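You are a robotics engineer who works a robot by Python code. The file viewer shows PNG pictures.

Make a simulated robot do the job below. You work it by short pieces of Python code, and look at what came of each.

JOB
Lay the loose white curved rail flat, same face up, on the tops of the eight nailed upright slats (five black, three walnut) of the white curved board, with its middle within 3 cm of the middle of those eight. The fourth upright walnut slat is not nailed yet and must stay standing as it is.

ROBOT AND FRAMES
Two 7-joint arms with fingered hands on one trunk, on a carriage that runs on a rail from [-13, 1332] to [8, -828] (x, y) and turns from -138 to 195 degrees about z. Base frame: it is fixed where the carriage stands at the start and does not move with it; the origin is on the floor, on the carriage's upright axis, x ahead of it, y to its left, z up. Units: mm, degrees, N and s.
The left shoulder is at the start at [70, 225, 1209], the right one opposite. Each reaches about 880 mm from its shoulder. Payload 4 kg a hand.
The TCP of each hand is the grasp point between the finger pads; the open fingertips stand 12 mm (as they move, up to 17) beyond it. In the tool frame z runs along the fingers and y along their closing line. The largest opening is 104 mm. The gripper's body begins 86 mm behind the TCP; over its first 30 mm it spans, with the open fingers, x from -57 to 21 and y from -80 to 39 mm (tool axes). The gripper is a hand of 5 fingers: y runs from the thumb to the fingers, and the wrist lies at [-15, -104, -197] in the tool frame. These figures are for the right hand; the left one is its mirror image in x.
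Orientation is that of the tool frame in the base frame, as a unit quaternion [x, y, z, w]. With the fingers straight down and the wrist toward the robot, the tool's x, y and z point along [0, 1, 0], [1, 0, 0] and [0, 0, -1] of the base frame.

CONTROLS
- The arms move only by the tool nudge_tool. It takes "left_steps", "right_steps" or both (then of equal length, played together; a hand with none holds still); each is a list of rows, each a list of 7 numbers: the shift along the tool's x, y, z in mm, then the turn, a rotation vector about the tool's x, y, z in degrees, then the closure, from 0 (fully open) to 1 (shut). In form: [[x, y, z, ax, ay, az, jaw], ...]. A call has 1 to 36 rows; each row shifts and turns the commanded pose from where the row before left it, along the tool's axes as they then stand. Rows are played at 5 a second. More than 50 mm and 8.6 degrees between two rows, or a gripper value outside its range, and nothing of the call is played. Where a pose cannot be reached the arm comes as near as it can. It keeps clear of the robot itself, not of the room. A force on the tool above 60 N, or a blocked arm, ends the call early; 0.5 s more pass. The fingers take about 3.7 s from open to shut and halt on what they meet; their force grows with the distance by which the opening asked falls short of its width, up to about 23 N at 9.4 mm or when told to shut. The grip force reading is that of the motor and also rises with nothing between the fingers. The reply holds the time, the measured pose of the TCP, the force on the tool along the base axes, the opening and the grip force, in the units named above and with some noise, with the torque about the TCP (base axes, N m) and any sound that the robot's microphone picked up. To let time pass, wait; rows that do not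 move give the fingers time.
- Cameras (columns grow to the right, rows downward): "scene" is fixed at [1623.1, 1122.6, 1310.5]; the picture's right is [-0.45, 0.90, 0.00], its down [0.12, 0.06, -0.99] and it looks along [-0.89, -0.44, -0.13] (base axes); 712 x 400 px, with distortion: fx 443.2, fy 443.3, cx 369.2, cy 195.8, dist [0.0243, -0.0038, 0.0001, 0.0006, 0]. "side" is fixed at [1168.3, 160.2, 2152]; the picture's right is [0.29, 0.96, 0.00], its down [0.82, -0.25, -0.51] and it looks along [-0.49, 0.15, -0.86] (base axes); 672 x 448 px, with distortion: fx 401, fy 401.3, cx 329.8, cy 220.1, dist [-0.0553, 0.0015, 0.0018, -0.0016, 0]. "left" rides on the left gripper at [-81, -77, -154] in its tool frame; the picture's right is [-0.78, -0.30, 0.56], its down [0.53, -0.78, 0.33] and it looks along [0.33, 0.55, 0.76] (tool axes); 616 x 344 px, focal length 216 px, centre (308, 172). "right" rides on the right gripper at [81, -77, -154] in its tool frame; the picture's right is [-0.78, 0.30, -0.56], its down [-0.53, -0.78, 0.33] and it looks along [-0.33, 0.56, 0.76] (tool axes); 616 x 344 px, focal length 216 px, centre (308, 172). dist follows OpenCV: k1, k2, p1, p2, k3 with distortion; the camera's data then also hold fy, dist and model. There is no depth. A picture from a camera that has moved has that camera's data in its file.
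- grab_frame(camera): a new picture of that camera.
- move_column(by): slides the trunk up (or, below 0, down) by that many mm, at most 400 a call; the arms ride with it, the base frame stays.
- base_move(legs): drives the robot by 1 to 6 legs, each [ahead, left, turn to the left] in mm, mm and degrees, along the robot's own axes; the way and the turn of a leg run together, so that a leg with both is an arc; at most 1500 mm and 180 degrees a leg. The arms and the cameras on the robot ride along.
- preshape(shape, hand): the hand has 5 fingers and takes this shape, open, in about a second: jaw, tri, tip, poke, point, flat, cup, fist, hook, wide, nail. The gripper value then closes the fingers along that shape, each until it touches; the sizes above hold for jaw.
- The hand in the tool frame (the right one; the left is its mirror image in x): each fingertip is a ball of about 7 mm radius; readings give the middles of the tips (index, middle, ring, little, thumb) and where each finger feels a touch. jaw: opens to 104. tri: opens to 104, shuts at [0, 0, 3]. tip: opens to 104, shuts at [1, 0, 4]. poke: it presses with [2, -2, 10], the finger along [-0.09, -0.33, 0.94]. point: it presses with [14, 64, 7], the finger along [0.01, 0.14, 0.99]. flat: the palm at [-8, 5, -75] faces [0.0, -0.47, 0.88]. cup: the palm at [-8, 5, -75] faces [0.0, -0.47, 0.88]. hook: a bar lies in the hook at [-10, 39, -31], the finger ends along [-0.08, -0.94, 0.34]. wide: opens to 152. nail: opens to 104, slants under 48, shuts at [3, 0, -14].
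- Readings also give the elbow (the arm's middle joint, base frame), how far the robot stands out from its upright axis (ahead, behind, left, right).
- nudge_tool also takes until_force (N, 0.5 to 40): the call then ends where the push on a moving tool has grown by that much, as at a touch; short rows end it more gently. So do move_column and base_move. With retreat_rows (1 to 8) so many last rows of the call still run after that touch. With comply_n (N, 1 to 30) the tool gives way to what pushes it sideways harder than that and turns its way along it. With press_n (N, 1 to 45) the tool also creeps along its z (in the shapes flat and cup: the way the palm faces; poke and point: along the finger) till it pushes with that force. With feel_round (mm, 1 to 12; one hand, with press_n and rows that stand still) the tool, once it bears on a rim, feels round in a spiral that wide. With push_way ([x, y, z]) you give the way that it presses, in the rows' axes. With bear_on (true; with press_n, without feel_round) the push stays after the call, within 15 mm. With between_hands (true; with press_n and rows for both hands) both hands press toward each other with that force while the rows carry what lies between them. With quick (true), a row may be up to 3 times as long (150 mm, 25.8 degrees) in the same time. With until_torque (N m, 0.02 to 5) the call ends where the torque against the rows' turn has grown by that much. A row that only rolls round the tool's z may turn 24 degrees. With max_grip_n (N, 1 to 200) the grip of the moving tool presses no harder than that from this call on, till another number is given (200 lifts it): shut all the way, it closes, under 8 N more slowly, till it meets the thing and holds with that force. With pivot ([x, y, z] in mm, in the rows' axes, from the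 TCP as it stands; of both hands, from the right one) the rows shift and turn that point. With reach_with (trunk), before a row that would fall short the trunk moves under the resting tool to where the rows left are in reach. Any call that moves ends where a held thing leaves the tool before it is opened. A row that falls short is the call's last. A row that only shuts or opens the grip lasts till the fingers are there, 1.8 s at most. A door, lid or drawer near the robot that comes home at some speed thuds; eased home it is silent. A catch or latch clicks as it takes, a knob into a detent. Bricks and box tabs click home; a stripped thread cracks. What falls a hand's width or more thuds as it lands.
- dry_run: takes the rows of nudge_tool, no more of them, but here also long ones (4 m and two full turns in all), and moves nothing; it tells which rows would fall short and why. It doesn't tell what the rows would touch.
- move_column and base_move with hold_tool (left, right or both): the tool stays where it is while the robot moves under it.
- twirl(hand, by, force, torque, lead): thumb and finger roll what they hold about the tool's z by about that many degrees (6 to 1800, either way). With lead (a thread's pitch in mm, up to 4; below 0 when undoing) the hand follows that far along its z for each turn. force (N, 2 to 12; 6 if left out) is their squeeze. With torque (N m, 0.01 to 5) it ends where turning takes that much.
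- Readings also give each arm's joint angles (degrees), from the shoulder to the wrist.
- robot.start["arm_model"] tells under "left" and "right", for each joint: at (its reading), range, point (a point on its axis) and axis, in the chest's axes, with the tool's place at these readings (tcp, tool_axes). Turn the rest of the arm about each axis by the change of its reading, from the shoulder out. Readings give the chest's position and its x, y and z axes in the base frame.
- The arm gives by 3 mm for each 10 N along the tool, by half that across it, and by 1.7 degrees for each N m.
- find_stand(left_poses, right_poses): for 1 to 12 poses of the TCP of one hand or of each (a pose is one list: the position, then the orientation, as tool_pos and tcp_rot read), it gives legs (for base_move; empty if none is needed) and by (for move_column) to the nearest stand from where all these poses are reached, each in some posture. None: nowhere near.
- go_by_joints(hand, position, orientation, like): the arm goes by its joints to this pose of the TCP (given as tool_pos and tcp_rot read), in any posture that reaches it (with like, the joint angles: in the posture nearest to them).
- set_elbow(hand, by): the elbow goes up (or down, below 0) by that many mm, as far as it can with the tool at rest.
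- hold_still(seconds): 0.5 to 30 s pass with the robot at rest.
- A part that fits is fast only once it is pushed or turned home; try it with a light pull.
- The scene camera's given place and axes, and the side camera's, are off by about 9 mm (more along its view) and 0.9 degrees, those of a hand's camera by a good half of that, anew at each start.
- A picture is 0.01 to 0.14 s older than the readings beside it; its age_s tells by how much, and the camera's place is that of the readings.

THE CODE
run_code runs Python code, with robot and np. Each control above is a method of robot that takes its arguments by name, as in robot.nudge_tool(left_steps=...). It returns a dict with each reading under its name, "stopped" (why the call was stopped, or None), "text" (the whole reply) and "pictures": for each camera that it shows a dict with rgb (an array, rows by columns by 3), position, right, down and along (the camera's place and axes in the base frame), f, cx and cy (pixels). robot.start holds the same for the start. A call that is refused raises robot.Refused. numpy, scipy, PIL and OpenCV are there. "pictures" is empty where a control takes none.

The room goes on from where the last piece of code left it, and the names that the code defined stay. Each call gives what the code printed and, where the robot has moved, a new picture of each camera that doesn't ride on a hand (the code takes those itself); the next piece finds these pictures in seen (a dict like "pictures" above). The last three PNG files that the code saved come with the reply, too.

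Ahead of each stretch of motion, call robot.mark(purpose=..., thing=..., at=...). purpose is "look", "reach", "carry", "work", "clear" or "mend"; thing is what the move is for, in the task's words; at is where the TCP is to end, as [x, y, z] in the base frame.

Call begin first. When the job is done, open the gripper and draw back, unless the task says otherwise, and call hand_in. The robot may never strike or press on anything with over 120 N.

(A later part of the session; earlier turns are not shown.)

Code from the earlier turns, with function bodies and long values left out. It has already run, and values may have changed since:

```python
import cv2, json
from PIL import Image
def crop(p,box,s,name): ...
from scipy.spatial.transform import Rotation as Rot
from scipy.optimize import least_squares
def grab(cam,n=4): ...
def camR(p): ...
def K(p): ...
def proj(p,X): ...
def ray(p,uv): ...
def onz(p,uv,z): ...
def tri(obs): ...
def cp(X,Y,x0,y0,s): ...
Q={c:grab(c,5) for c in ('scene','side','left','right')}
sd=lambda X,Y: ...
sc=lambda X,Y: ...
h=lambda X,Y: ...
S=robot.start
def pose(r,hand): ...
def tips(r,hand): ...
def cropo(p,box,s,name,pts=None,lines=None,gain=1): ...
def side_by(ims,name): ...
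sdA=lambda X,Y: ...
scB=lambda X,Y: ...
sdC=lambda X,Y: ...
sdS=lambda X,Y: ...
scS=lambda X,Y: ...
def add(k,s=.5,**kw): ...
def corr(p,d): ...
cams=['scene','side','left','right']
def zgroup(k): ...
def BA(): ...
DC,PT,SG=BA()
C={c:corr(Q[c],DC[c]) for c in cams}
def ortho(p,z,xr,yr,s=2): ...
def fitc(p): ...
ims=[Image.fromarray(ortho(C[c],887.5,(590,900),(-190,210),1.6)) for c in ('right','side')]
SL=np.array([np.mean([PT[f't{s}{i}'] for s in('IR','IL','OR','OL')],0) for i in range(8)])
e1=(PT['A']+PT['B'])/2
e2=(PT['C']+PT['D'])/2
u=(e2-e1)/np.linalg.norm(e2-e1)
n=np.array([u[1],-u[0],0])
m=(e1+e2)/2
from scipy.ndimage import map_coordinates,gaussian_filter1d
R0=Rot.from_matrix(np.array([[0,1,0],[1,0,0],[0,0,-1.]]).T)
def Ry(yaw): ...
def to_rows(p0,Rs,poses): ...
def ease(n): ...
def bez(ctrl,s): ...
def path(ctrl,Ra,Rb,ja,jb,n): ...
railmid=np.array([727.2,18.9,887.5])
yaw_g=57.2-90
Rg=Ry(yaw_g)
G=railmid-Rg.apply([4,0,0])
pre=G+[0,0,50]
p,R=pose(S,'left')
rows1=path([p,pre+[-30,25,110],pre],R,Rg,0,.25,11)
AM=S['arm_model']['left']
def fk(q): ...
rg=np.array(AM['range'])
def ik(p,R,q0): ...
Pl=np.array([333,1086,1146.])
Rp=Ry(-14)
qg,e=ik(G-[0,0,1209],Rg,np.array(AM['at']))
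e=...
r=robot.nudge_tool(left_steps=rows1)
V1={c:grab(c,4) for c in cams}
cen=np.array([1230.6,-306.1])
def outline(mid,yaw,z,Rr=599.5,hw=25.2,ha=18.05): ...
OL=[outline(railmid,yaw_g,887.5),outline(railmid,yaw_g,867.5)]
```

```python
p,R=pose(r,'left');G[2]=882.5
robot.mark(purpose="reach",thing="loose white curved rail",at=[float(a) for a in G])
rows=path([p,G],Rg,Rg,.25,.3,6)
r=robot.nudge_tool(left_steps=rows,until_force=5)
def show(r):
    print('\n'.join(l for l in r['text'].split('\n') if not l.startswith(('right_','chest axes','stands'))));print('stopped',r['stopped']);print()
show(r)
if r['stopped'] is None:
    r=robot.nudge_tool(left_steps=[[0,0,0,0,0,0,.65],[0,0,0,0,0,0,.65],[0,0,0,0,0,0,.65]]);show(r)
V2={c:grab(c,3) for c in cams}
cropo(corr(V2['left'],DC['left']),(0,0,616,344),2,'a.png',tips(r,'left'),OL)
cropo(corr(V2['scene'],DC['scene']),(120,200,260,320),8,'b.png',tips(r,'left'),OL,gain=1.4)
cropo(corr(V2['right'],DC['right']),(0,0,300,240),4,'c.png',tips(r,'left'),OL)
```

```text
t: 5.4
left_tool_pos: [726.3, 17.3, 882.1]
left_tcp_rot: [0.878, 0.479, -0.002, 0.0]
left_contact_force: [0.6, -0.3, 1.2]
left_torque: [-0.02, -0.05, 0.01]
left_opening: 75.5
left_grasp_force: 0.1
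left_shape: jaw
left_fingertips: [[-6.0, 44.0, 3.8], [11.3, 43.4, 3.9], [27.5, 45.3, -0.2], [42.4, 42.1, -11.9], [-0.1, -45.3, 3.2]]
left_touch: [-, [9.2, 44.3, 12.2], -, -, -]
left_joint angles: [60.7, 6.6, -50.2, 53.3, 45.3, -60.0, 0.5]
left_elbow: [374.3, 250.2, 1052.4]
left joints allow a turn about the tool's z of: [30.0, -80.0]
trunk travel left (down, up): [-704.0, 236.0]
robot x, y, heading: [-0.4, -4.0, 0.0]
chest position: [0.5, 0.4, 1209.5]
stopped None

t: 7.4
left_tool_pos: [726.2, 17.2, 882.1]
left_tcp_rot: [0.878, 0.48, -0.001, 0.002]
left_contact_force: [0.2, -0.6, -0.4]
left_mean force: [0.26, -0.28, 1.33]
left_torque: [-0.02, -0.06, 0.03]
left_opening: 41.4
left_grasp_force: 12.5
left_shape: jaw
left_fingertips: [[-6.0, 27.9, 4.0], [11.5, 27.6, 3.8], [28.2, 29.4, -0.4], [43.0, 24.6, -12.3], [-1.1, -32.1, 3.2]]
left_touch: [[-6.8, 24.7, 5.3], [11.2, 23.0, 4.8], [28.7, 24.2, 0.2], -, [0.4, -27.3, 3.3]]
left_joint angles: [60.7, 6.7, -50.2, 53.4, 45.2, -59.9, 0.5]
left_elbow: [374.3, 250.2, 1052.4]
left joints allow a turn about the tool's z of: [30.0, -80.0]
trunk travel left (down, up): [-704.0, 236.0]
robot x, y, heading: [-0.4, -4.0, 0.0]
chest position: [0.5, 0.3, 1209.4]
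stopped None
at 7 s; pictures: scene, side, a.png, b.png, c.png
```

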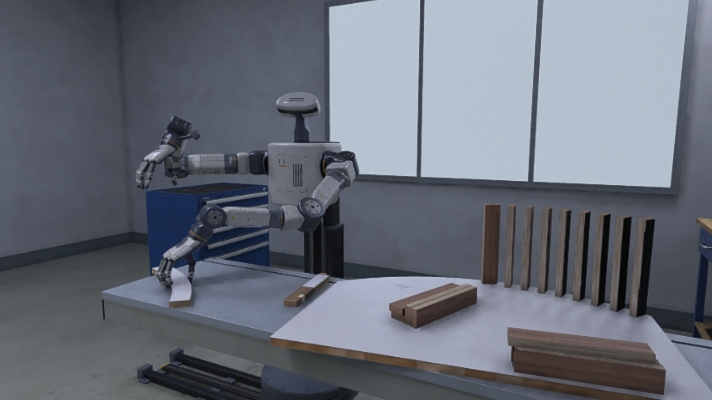

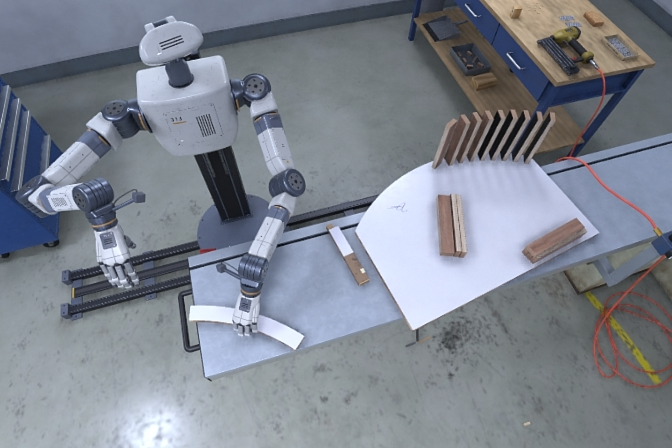

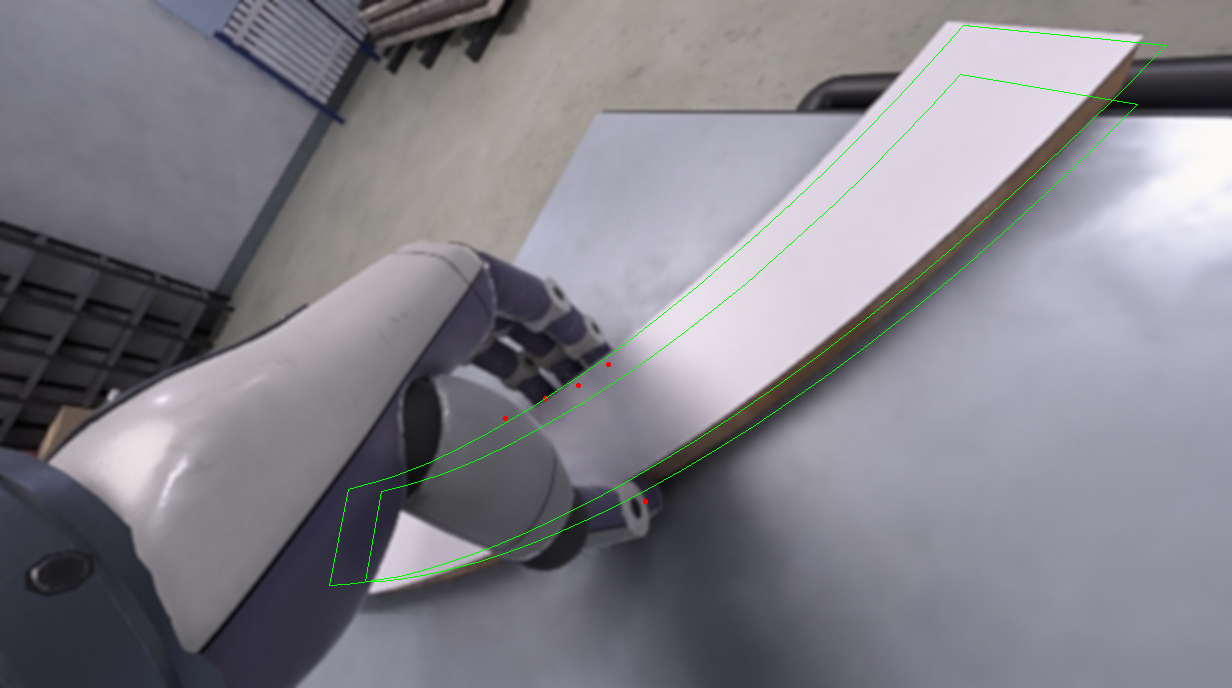

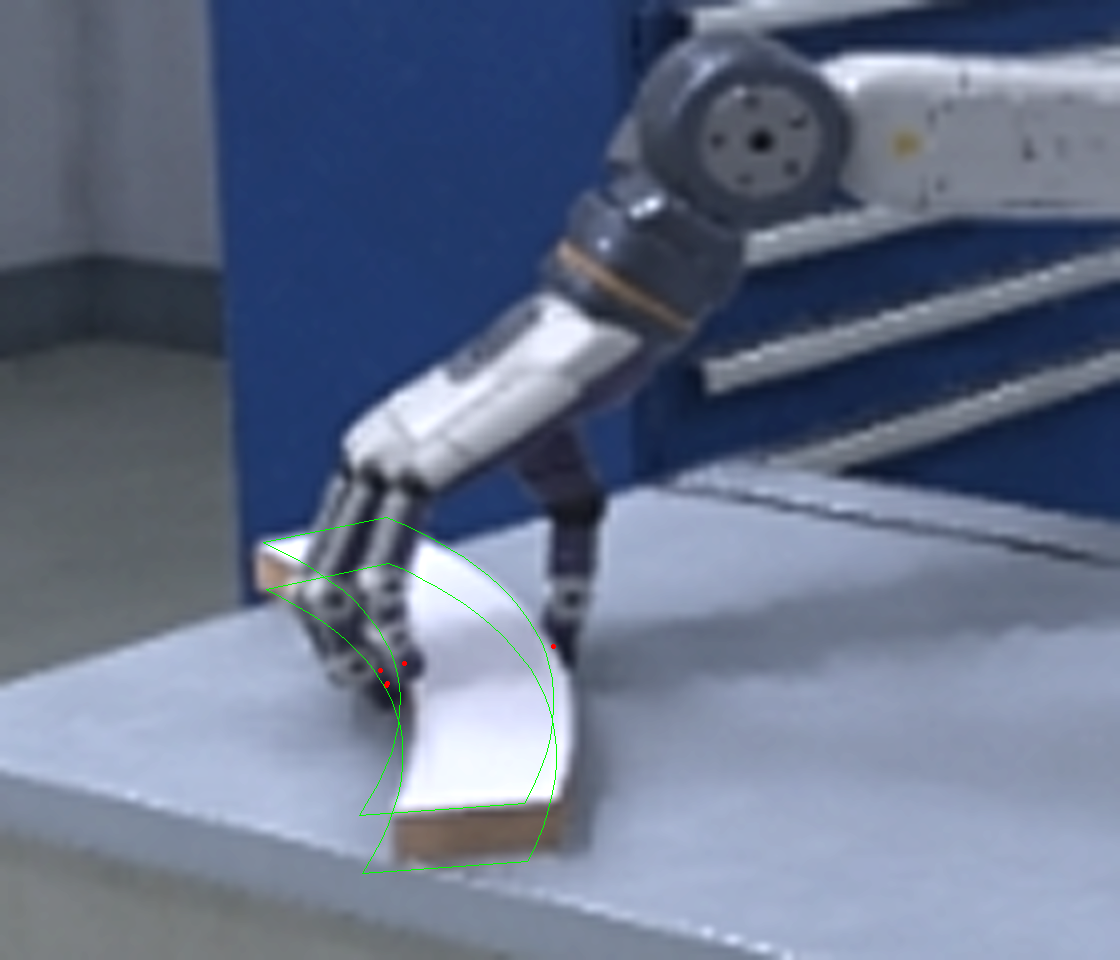

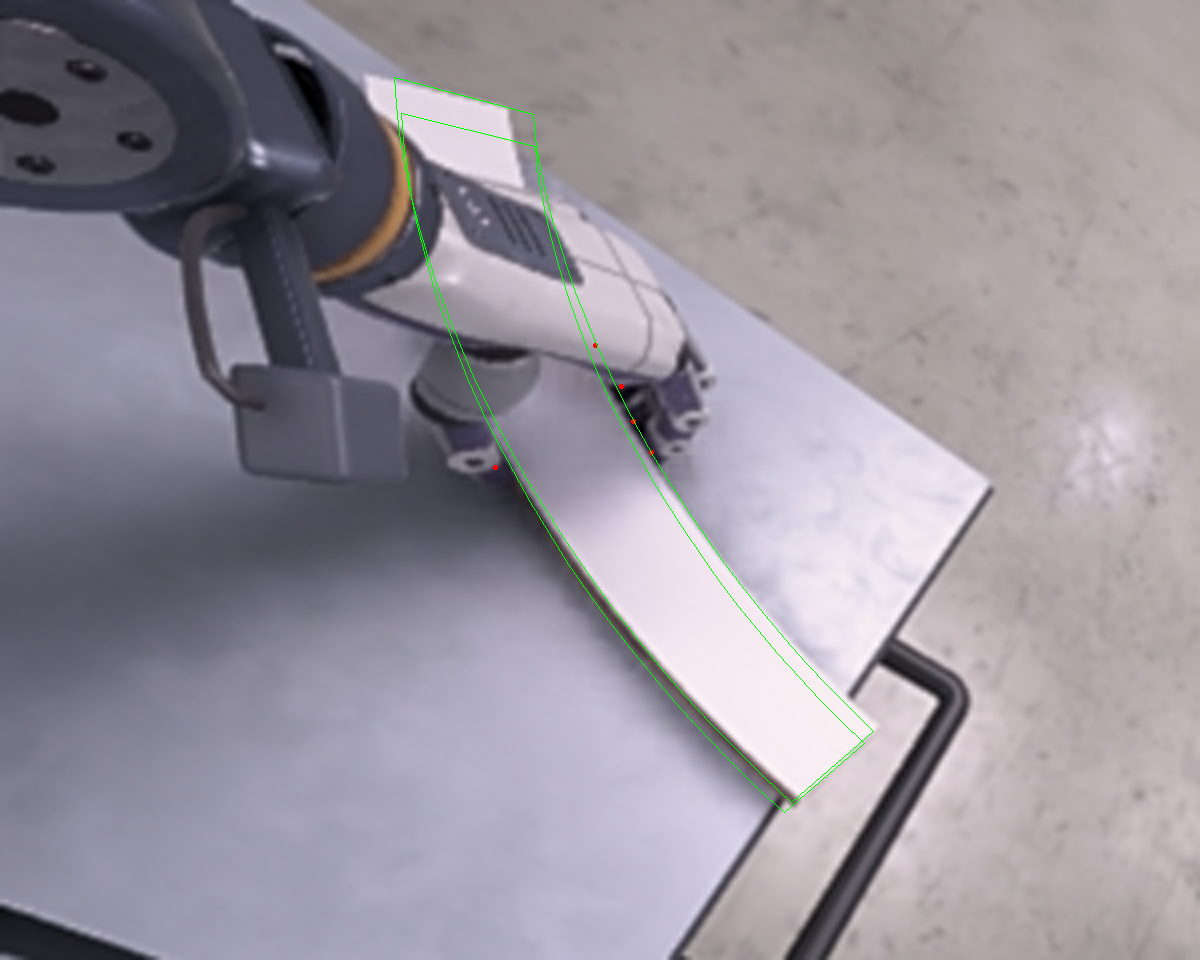

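```python
p,R=pose(r,'left');rG=r
HD=50;BY=600;UP=230
H=Rot.from_euler('z',HD,degrees=True)
carry=H.inv().apply(Pl-np.array([-6,BY,0]));carry[2]=1126+14+75-UP
Rc=Ry(-14-2.5-HD)
rows=[[0,0,0,0,0,0,.70]]+path([p,p+[0,0,60],p+[0,0,105],carry],Rg,Rc,.70,.70,16)
print(carry,np.array(rows))
d=robot.dry_run(left_steps=rows);print(d['text'])
if 'every row is in reach' in d['text']:
    robot.mark(purpose="carry",thing="loose white curved rail",at=[float(a) for a in carry])
    r=robot.nudge_tool(left_steps=rows);show(r)
    V3={c:grab(c,3) for c in cams};r3=r
    crop(V3['left'],(0,0,616,344),2,'a.png');crop(V3['right'],(0,0,616,344),2,'c.png');crop(V3['scene'],(120,150,320,300),6,'b.png')
```

```text
[590.2   52.71 985.  ] [[  0.     0.     0.     0.     0.     0.     0.7 ]
 [ -0.    -0.    -2.     0.     0.     0.32   0.7 ]
 [ -0.    -0.01  -5.92   0.     0.     0.96   0.7 ]
 [ -0.04  -0.12  -9.61   0.     0.     1.56   0.7 ]
 [ -0.23  -0.61 -12.92   0.     0.     2.1    0.7 ]
 [ -0.89  -2.08 -15.59   0.     0.     2.55   0.7 ]
 [ -2.61  -5.44 -16.89   0.     0.     2.91   0.7 ]
 [ -5.76 -10.57 -15.23   0.     0.     3.16   0.7 ]
 [ -8.98 -14.53 -10.83   0.     0.     3.29   0.7 ]
 [-10.99 -15.68  -6.66   0.     0.     3.29   0.7 ]
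 [-11.86 -15.01  -3.84   0.     0.     3.16   0.7 ]
 [-11.83 -13.39  -2.07   0.     0.     2.91   0.7 ]
 [-11.   -11.25  -0.99   0.     0.     2.55   0.7 ]
 [ -9.45  -8.83  -0.37   0.     0.     2.1    0.7 ]
 [ -7.26  -6.3   -0.06   0.     0.     1.56   0.7 ]
 [ -4.57  -3.76   0.04   0.     0.     0.96   0.7 ]
 [ -1.57  -1.24   0.03   0.     0.     0.32   0.7 ]]
every row is in reach
left fingertips at the last pose, as now bent (base frame): [[597.0, 24.0, 981.0], [613.0, 31.0, 981.0], [629.0, 37.0, 985.0], [640.0, 47.0, 997.0], [578.0, 81.0, 982.0]]
t: 10.7
left_tool_pos: [605.3, 51.1, 985.3]
left_tcp_rot: [0.975, 0.224, 0.001, -0.001]
left_contact_force: [0.0, -0.2, -0.8]
left_torque: [-0.03, 0.0, -0.04]
left_opening: 26.5
left_grasp_force: 0.0
left_shape: jaw
left_fingertips: [[-5.7, 22.3, 4.4], [11.4, 22.4, 4.9], [26.9, 23.7, 0.2], [41.2, 24.6, -11.6], [-0.9, -22.6, 2.9]]
left_joint angles: [58.9, 22.6, -45.3, 86.3, 67.7, -80.4, -18.0]
left_elbow: [350.8, 341.7, 1057.7]
left joints allow a turn about the tool's z of: [90.0, -200.0]
trunk travel left (down, up): [-704.0, 236.0]
robot x, y, heading: [-0.4, -4.0, 0.0]
chest position: [0.3, 0.5, 1209.0]
heard: thud
stopped in row 15 (left hand): the held thing left the tool; the commanded pose is now the measured one
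stopped stopped in row 15 (left hand): the held thing left the tool; the commanded pose is now the measured one
at 11 s; pictures: scene, side, a.png, c.png, b.png
```

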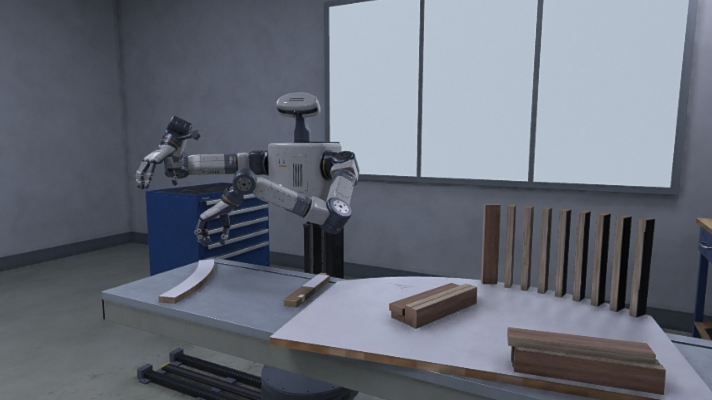

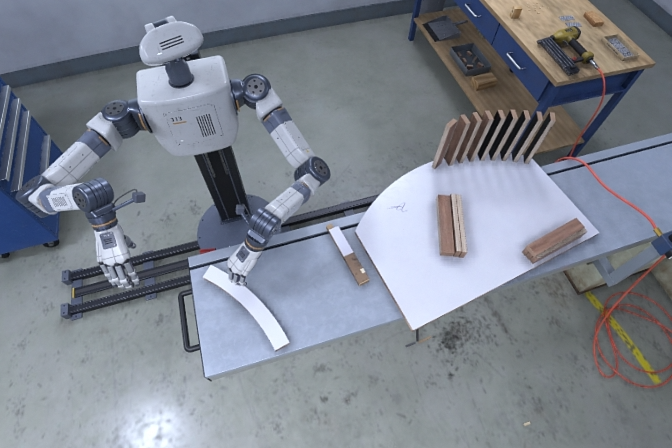

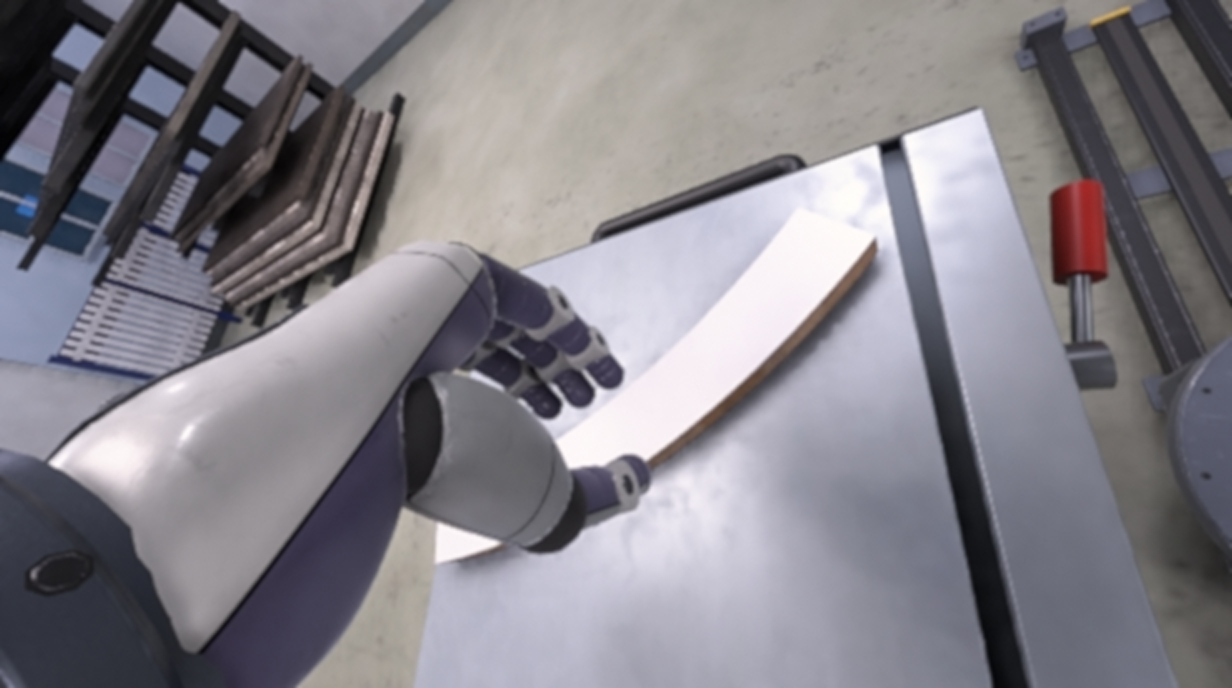

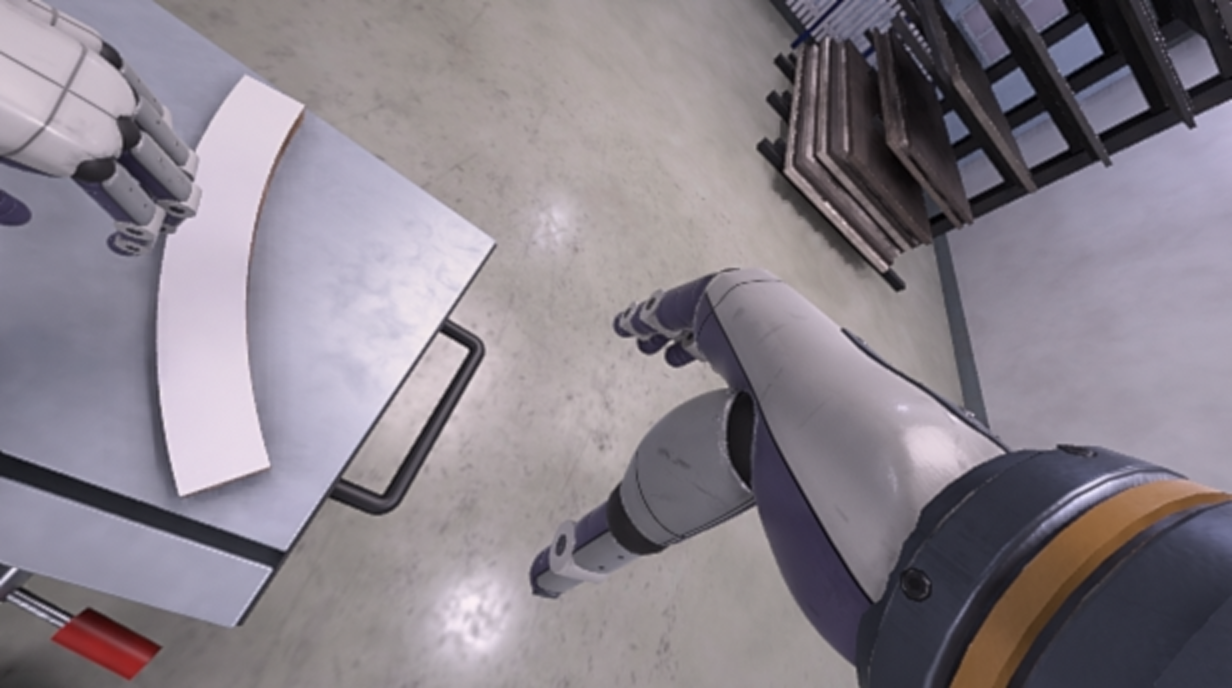

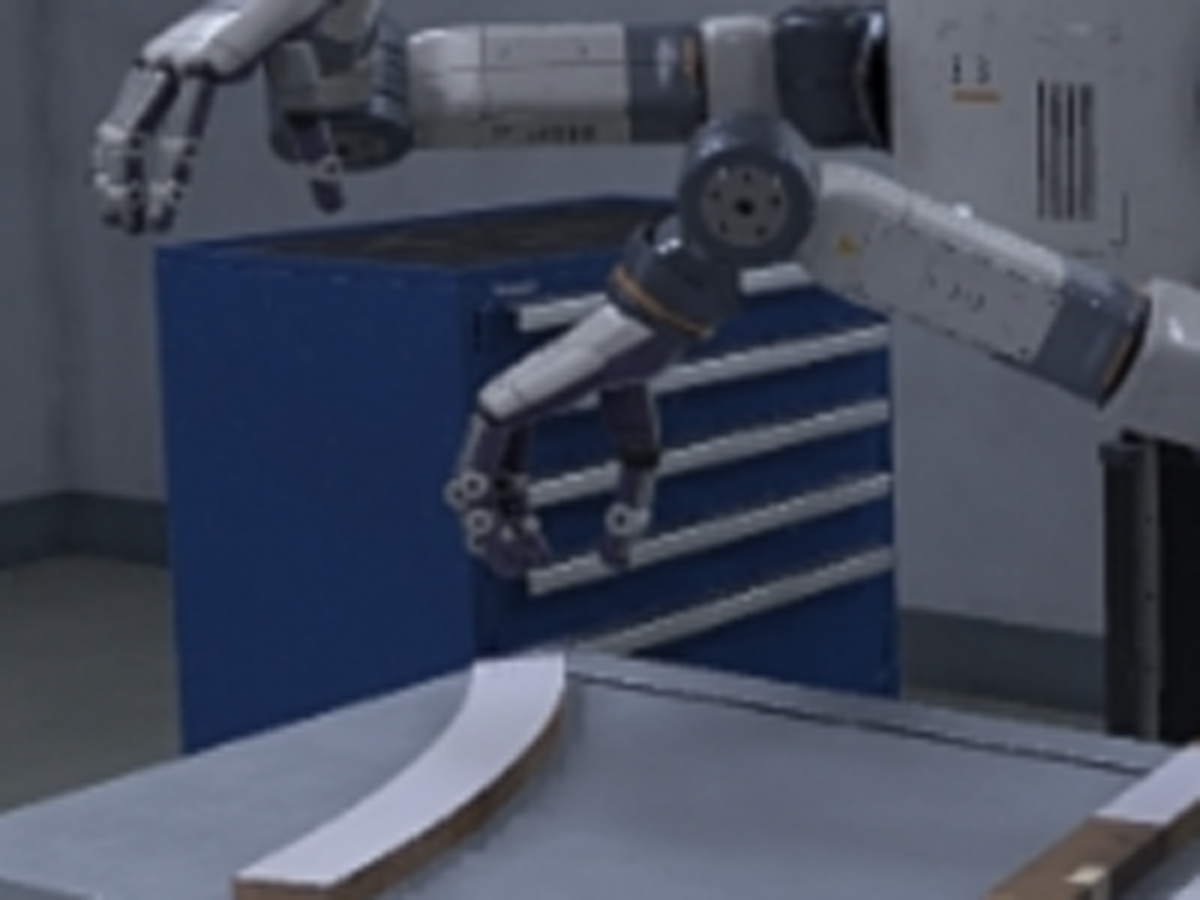

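```python
V3={c:grab(c,4) for c in cams}
C3={c:corr(V3[c],DC[c]) for c in cams}
def corners(mid,yaw,z):
    L=outline(mid,yaw,z); return L[[24,25,49,0]]  # A(out,right) B(in,right) C(in,left) D(out,left)
print(corners(railmid,yaw_g,887.5))
cr=onz(C3['right'],[h(180,496),h(270,466),h(304,105),h(245,74)],887.5);print(cr)
cl=onz(C3['left'],[h(877,236),h(800,208),h(436,563)],887.5);print(cl)
s=least_squares(lambda x:np.r_[(corners(x[:2],x[2],887.5)-cr).ravel(),(corners(x[:2],x[2],887.5)[[0,1,3]]-cl).ravel()],[650,40,-65]);print(s.x,s.fun)
mid2=np.r_[s.x[:2],887.5];yaw2=s.x[2]
OL=[outline(mid2,yaw2,887.5),outline(mid2,yaw2,869.5)]
cropo(C3['left'],(160,60,500,300),4,'a.png',None,OL)
side_by([cropo(V2['scene'],(150,240,205,310),12,None,gain=1.6),cropo(V3['scene'],(185,190,240,260),12,None,gain=1.6)],'b.png')
side_by([cropo(V2['left'],(220,110,350,300),5,None,gain=1.3),cropo(V2['right'],(90,70,190,140),7,None,gain=1.3)],'c.png')
print(robot.grab_frame(camera='left')['text'])
```

```text
[[ 627.01 -146.8   887.5 ]
 [ 675.75 -159.64  887.5 ]
 [ 868.53  139.51  887.5 ]
 [ 836.71  178.6   887.5 ]]
[[502.81 -66.07 887.5 ]
 [540.51 -98.6  887.5 ]
 [846.15  86.97 887.5 ]
 [835.21 135.49 887.5 ]]
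[[503.64 -63.65 887.5 ]
 [540.63 -96.54 887.5 ]
 [835.77 133.91 887.5 ]]
[666.17  39.95 -58.99] [ 0.32  1.55  0.    0.69  1.06  0.    0.08 -1.17  0.   -0.29 -0.57  0.   -0.52 -0.87  0.    0.57 -1.    0.   -0.84  1.01  0.  ]
taken
at 11 s; pictures: a.png, b.png, c.png
```

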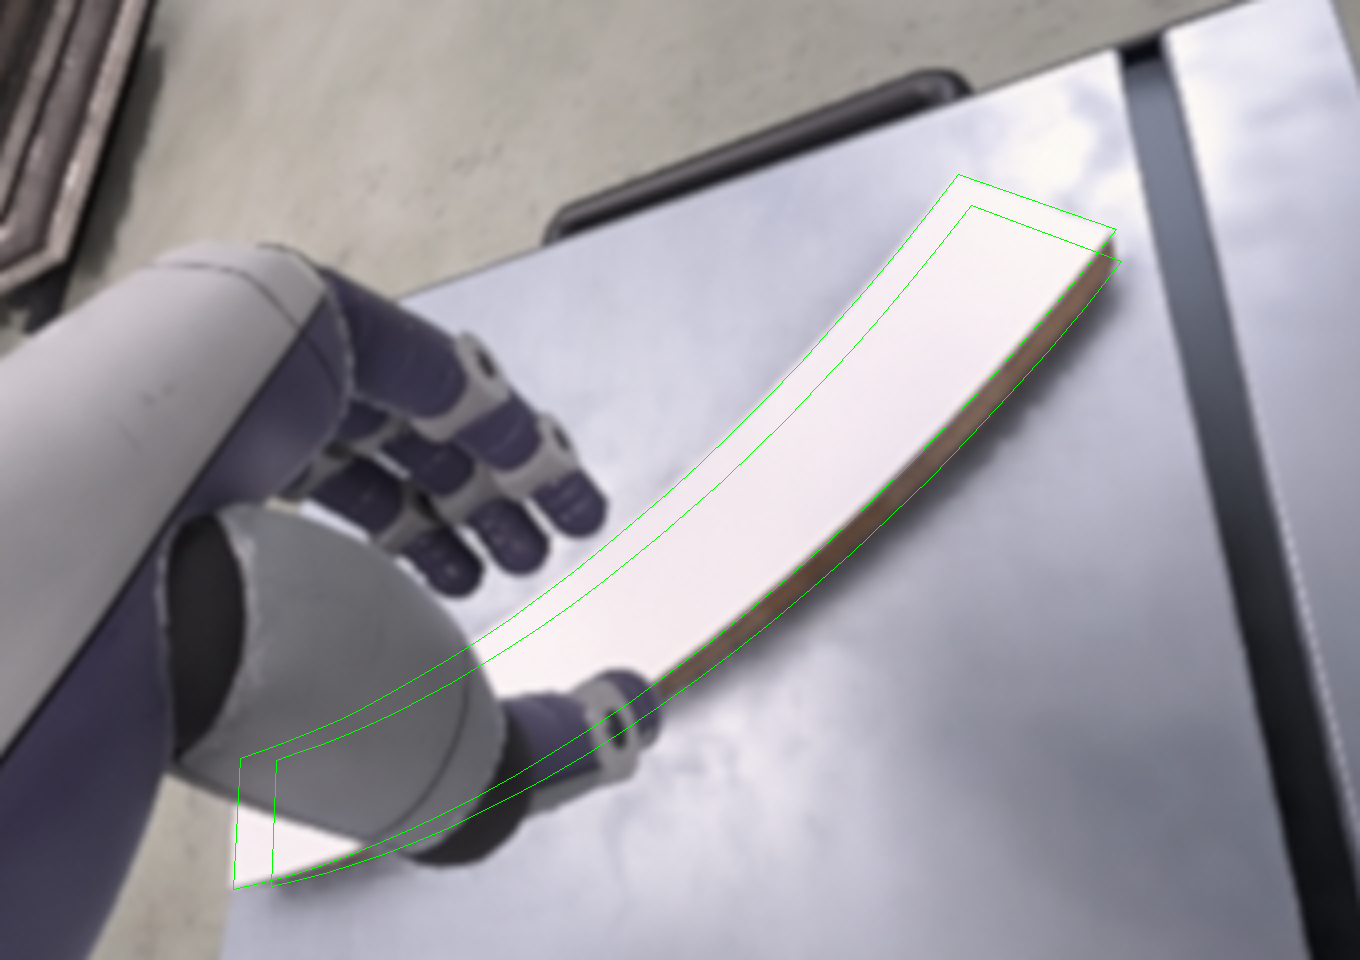

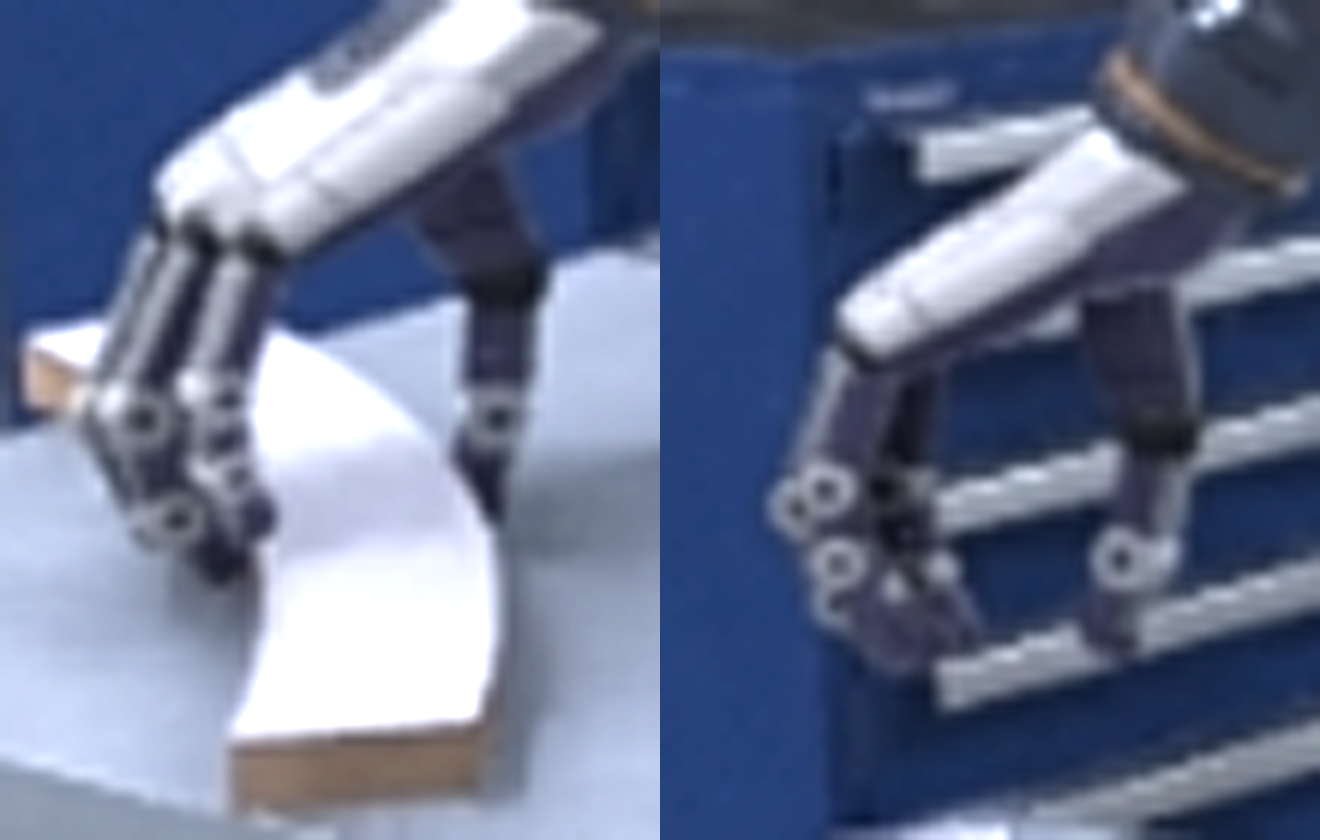

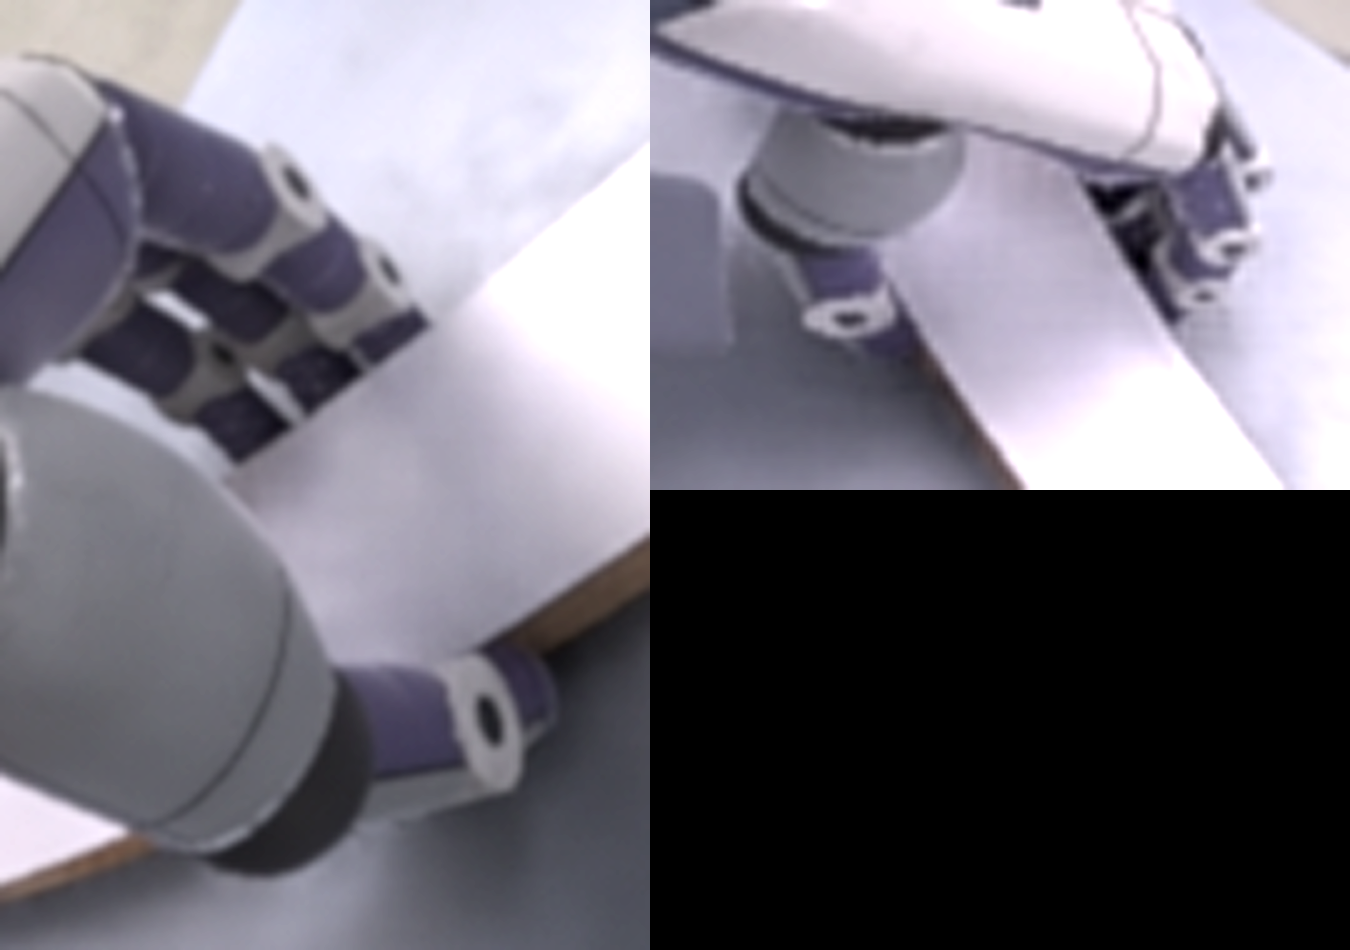

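```python
Rg2=Ry(yaw2);G2=mid2-Rg2.apply([2,0,0]);G2[2]=882
robot.mark(purpose="mend",thing="loose white curved rail",at=[float(a) for a in G2])
r=robot.preshape(shape='tri',hand='left');show(r)
p,R=pose(r,'left')
pre2=G2+[0,0,28]
rows=path([p,pre2+[0,0,55],pre2],R,Rg2,0,.27,7)
r=robot.nudge_tool(left_steps=rows);show(r)
V4={c:grab(c,3) for c in cams}
cropo(corr(V4['left'],DC['left']),(0,0,616,344),2,'a.png',tips(r,'left'),OL)
cropo(corr(V4['scene'],DC['scene']),(140,200,280,320),8,'b.png',tips(r,'left'),OL,gain=1.4)
cropo(corr(V4['right'],DC['right']),(0,20,300,260),4,'c.png',tips(r,'left'),OL)
```

```text
t: 11.6
left_tool_pos: [605.3, 51.0, 985.4]
left_tcp_rot: [0.974, 0.226, -0.001, -0.001]
left_contact_force: [0.4, 0.4, -0.3]
left_torque: [0.01, -0.01, -0.02]
left_opening: 96.2
left_grasp_force: 0.0
left_shape: tri
left_fingertips: [[-9.2, 57.6, 3.5], [8.6, 58.5, 4.1], [25.0, -7.9, -52.0], [35.7, -9.4, -57.9], [0.0, -57.6, 2.5]]
left_joint angles: [59.0, 22.6, -45.3, 86.3, 67.8, -80.5, -17.9]
left_elbow: [350.8, 341.7, 1057.7]
trunk travel left (down, up): [-704.0, 236.0]
robot x, y, heading: [-0.4, -4.0, 0.0]
chest position: [0.7, 0.3, 1209.0]
stopped None

t: 13.9
left_tool_pos: [664.3, 39.3, 910.4]
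left_tcp_rot: [0.964, 0.266, -0.001, -0.001]
left_contact_force: [-1.0, 0.4, -0.3]
left_torque: [0.0, 0.01, -0.01]
left_opening: 74.1
left_grasp_force: 0.0
left_shape: tri
left_fingertips: [[-8.1, 44.4, 4.1], [9.2, 43.0, 4.3], [24.6, -7.0, -56.1], [37.3, -8.0, -62.2], [0.1, -42.8, 2.9]]
left_joint angles: [57.9, 15.6, -47.4, 67.8, 63.1, -70.2, -25.1]
left_elbow: [360.8, 300.7, 1044.5]
left joints allow a turn about the tool's z of: [50.0, -140.0]
trunk travel left (down, up): [-704.0, 236.0]
robot x, y, heading: [-0.4, -4.0, 0.0]
chest position: [0.7, 0.3, 1209.0]
stopped None
at 14 s; pictures: scene, side, a.png, b.png, c.png
```

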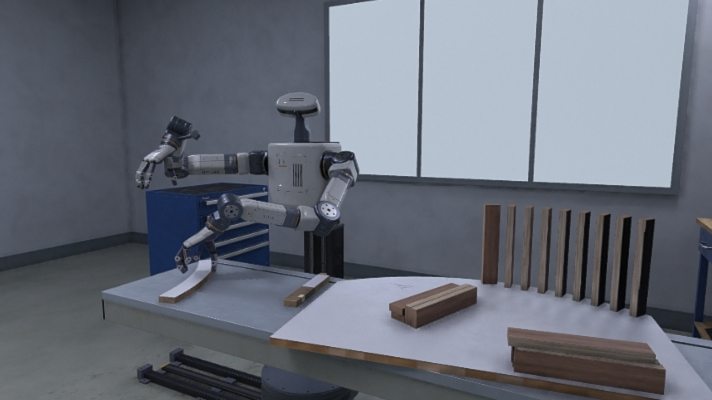

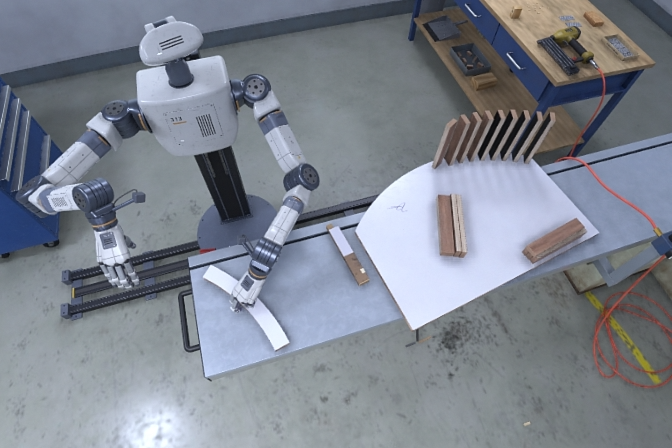

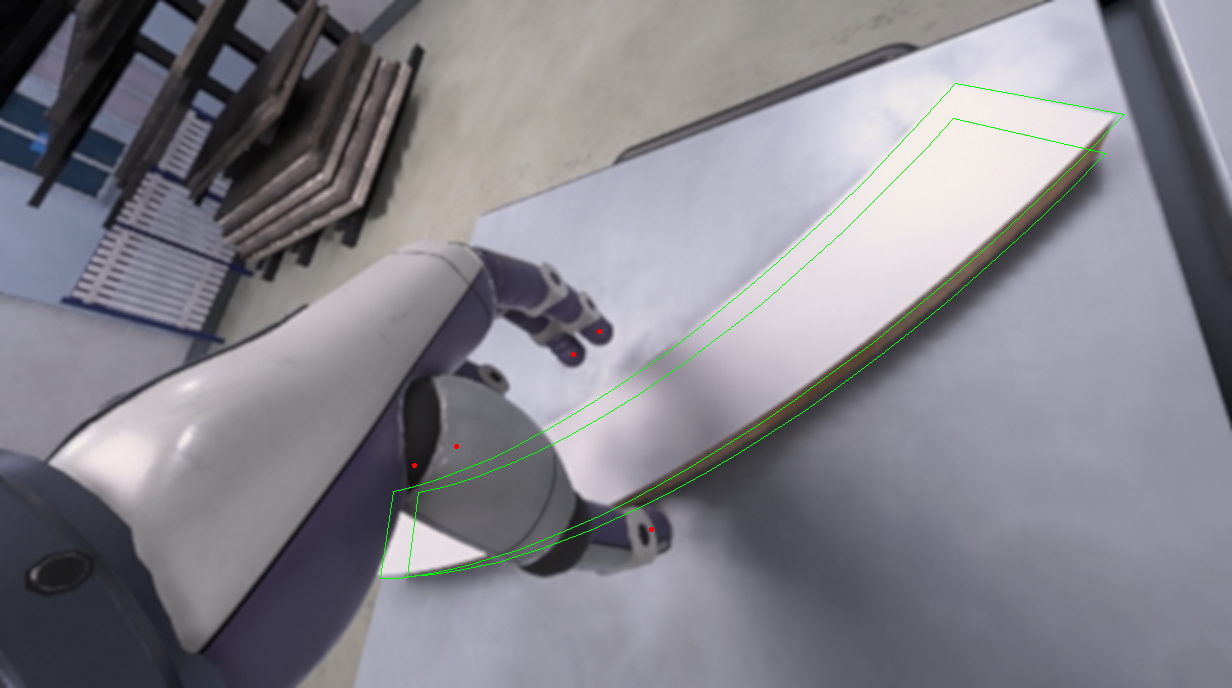

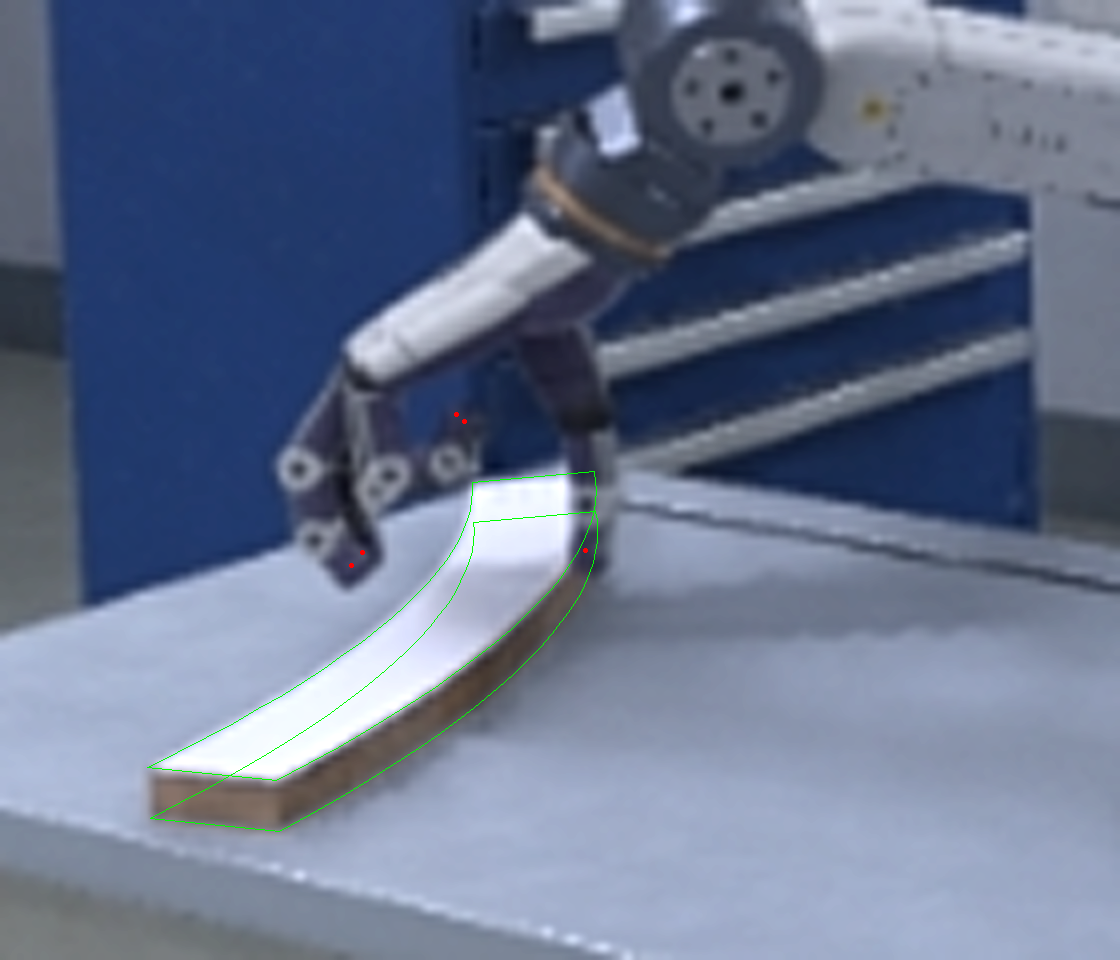

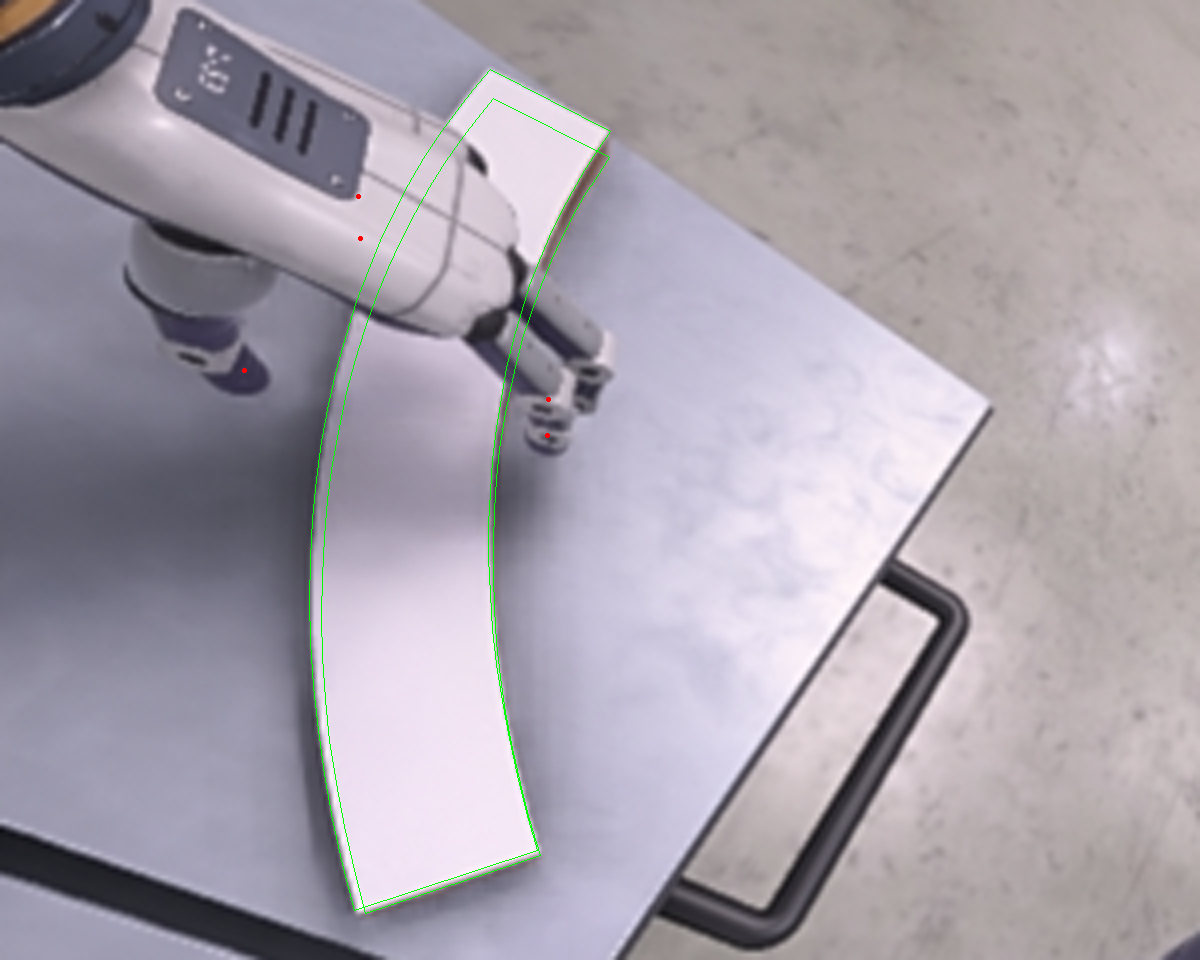

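```python
p,R=pose(r,'left');G2=mid2-Rg2.apply([.3,0,0]);G2[2]=882
robot.mark(purpose="mend",thing="loose white curved rail",at=[float(a) for a in G2])
r=robot.nudge_tool(left_steps=path([p,G2],Rg2,Rg2,.27,.33,4),until_force=5);show(r)
J=.66
if r['stopped'] is None:
    r=robot.nudge_tool(left_steps=[[0,0,0,0,0,0,J]]*3);show(r)
V5={c:grab(c,3) for c in cams};r5=r
cropo(corr(V5['left'],DC['left']),(0,0,616,344),2,'a.png',tips(r,'left'),OL)
cropo(corr(V5['scene'],DC['scene']),(140,200,280,320),8,'b.png',tips(r,'left'),OL,gain=1.4)
cropo(corr(V5['right'],DC['right']),(0,20,300,260),4,'c.png',tips(r,'left'),OL)
```

```text
t: 15.4
left_tool_pos: [666.7, 38.6, 883.0]
left_tcp_rot: [0.964, 0.266, -0.001, -0.001]
left_contact_force: [0.9, 0.1, -0.1]
left_torque: [-0.02, -0.03, 0.01]
left_opening: 69.3
left_grasp_force: 0.1
left_shape: tri
left_fingertips: [[-9.5, 42.2, 4.6], [8.5, 42.6, 4.7], [25.3, -7.2, -54.9], [36.8, -8.2, -60.4], [0.1, -42.8, 2.9]]
left_touch: [-, [12.8, 41.5, 10.7], -, -, -]
left_joint angles: [56.1, 14.9, -47.7, 65.3, 62.6, -67.5, -27.4]
left_elbow: [354.2, 299.1, 1034.4]
left joints allow a turn about the tool's z of: [40.0, -140.0]
trunk travel left (down, up): [-704.0, 236.0]
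robot x, y, heading: [-0.4, -4.0, 0.0]
chest position: [0.7, 0.3, 1209.0]
stopped None

t: 17.2
left_tool_pos: [666.5, 38.4, 882.9]
left_tcp_rot: [0.964, 0.266, -0.001, -0.002]
left_contact_force: [-0.8, 0.1, -0.6]
left_mean force: [0.29, -0.26, 0.28]
left_torque: [0.01, 0.02, 0.03]
left_opening: 42.5
left_grasp_force: 18.2
left_shape: tri
left_fingertips: [[-9.6, 28.6, 4.0], [8.5, 29.9, 3.3], [24.4, -6.6, -63.7], [35.7, -7.5, -68.5], [-0.2, -30.0, 3.1]]
left_touch: [[-8.6, 24.7, 3.8], [9.0, 24.7, 3.9], -, -, [-0.2, -24.7, 3.0]]
left_joint angles: [56.1, 14.8, -47.8, 65.3, 62.5, -67.6, -27.3]
left_elbow: [354.2, 299.1, 1034.4]
left joints allow a turn about the tool's z of: [40.0, -140.0]
trunk travel left (down, up): [-704.0, 236.0]
robot x, y, heading: [-0.4, -4.0, 0.0]
chest position: [0.7, 0.3, 1209.0]
stopped None
at 17 s; pictures: scene, side, a.png, b.png, c.png
```

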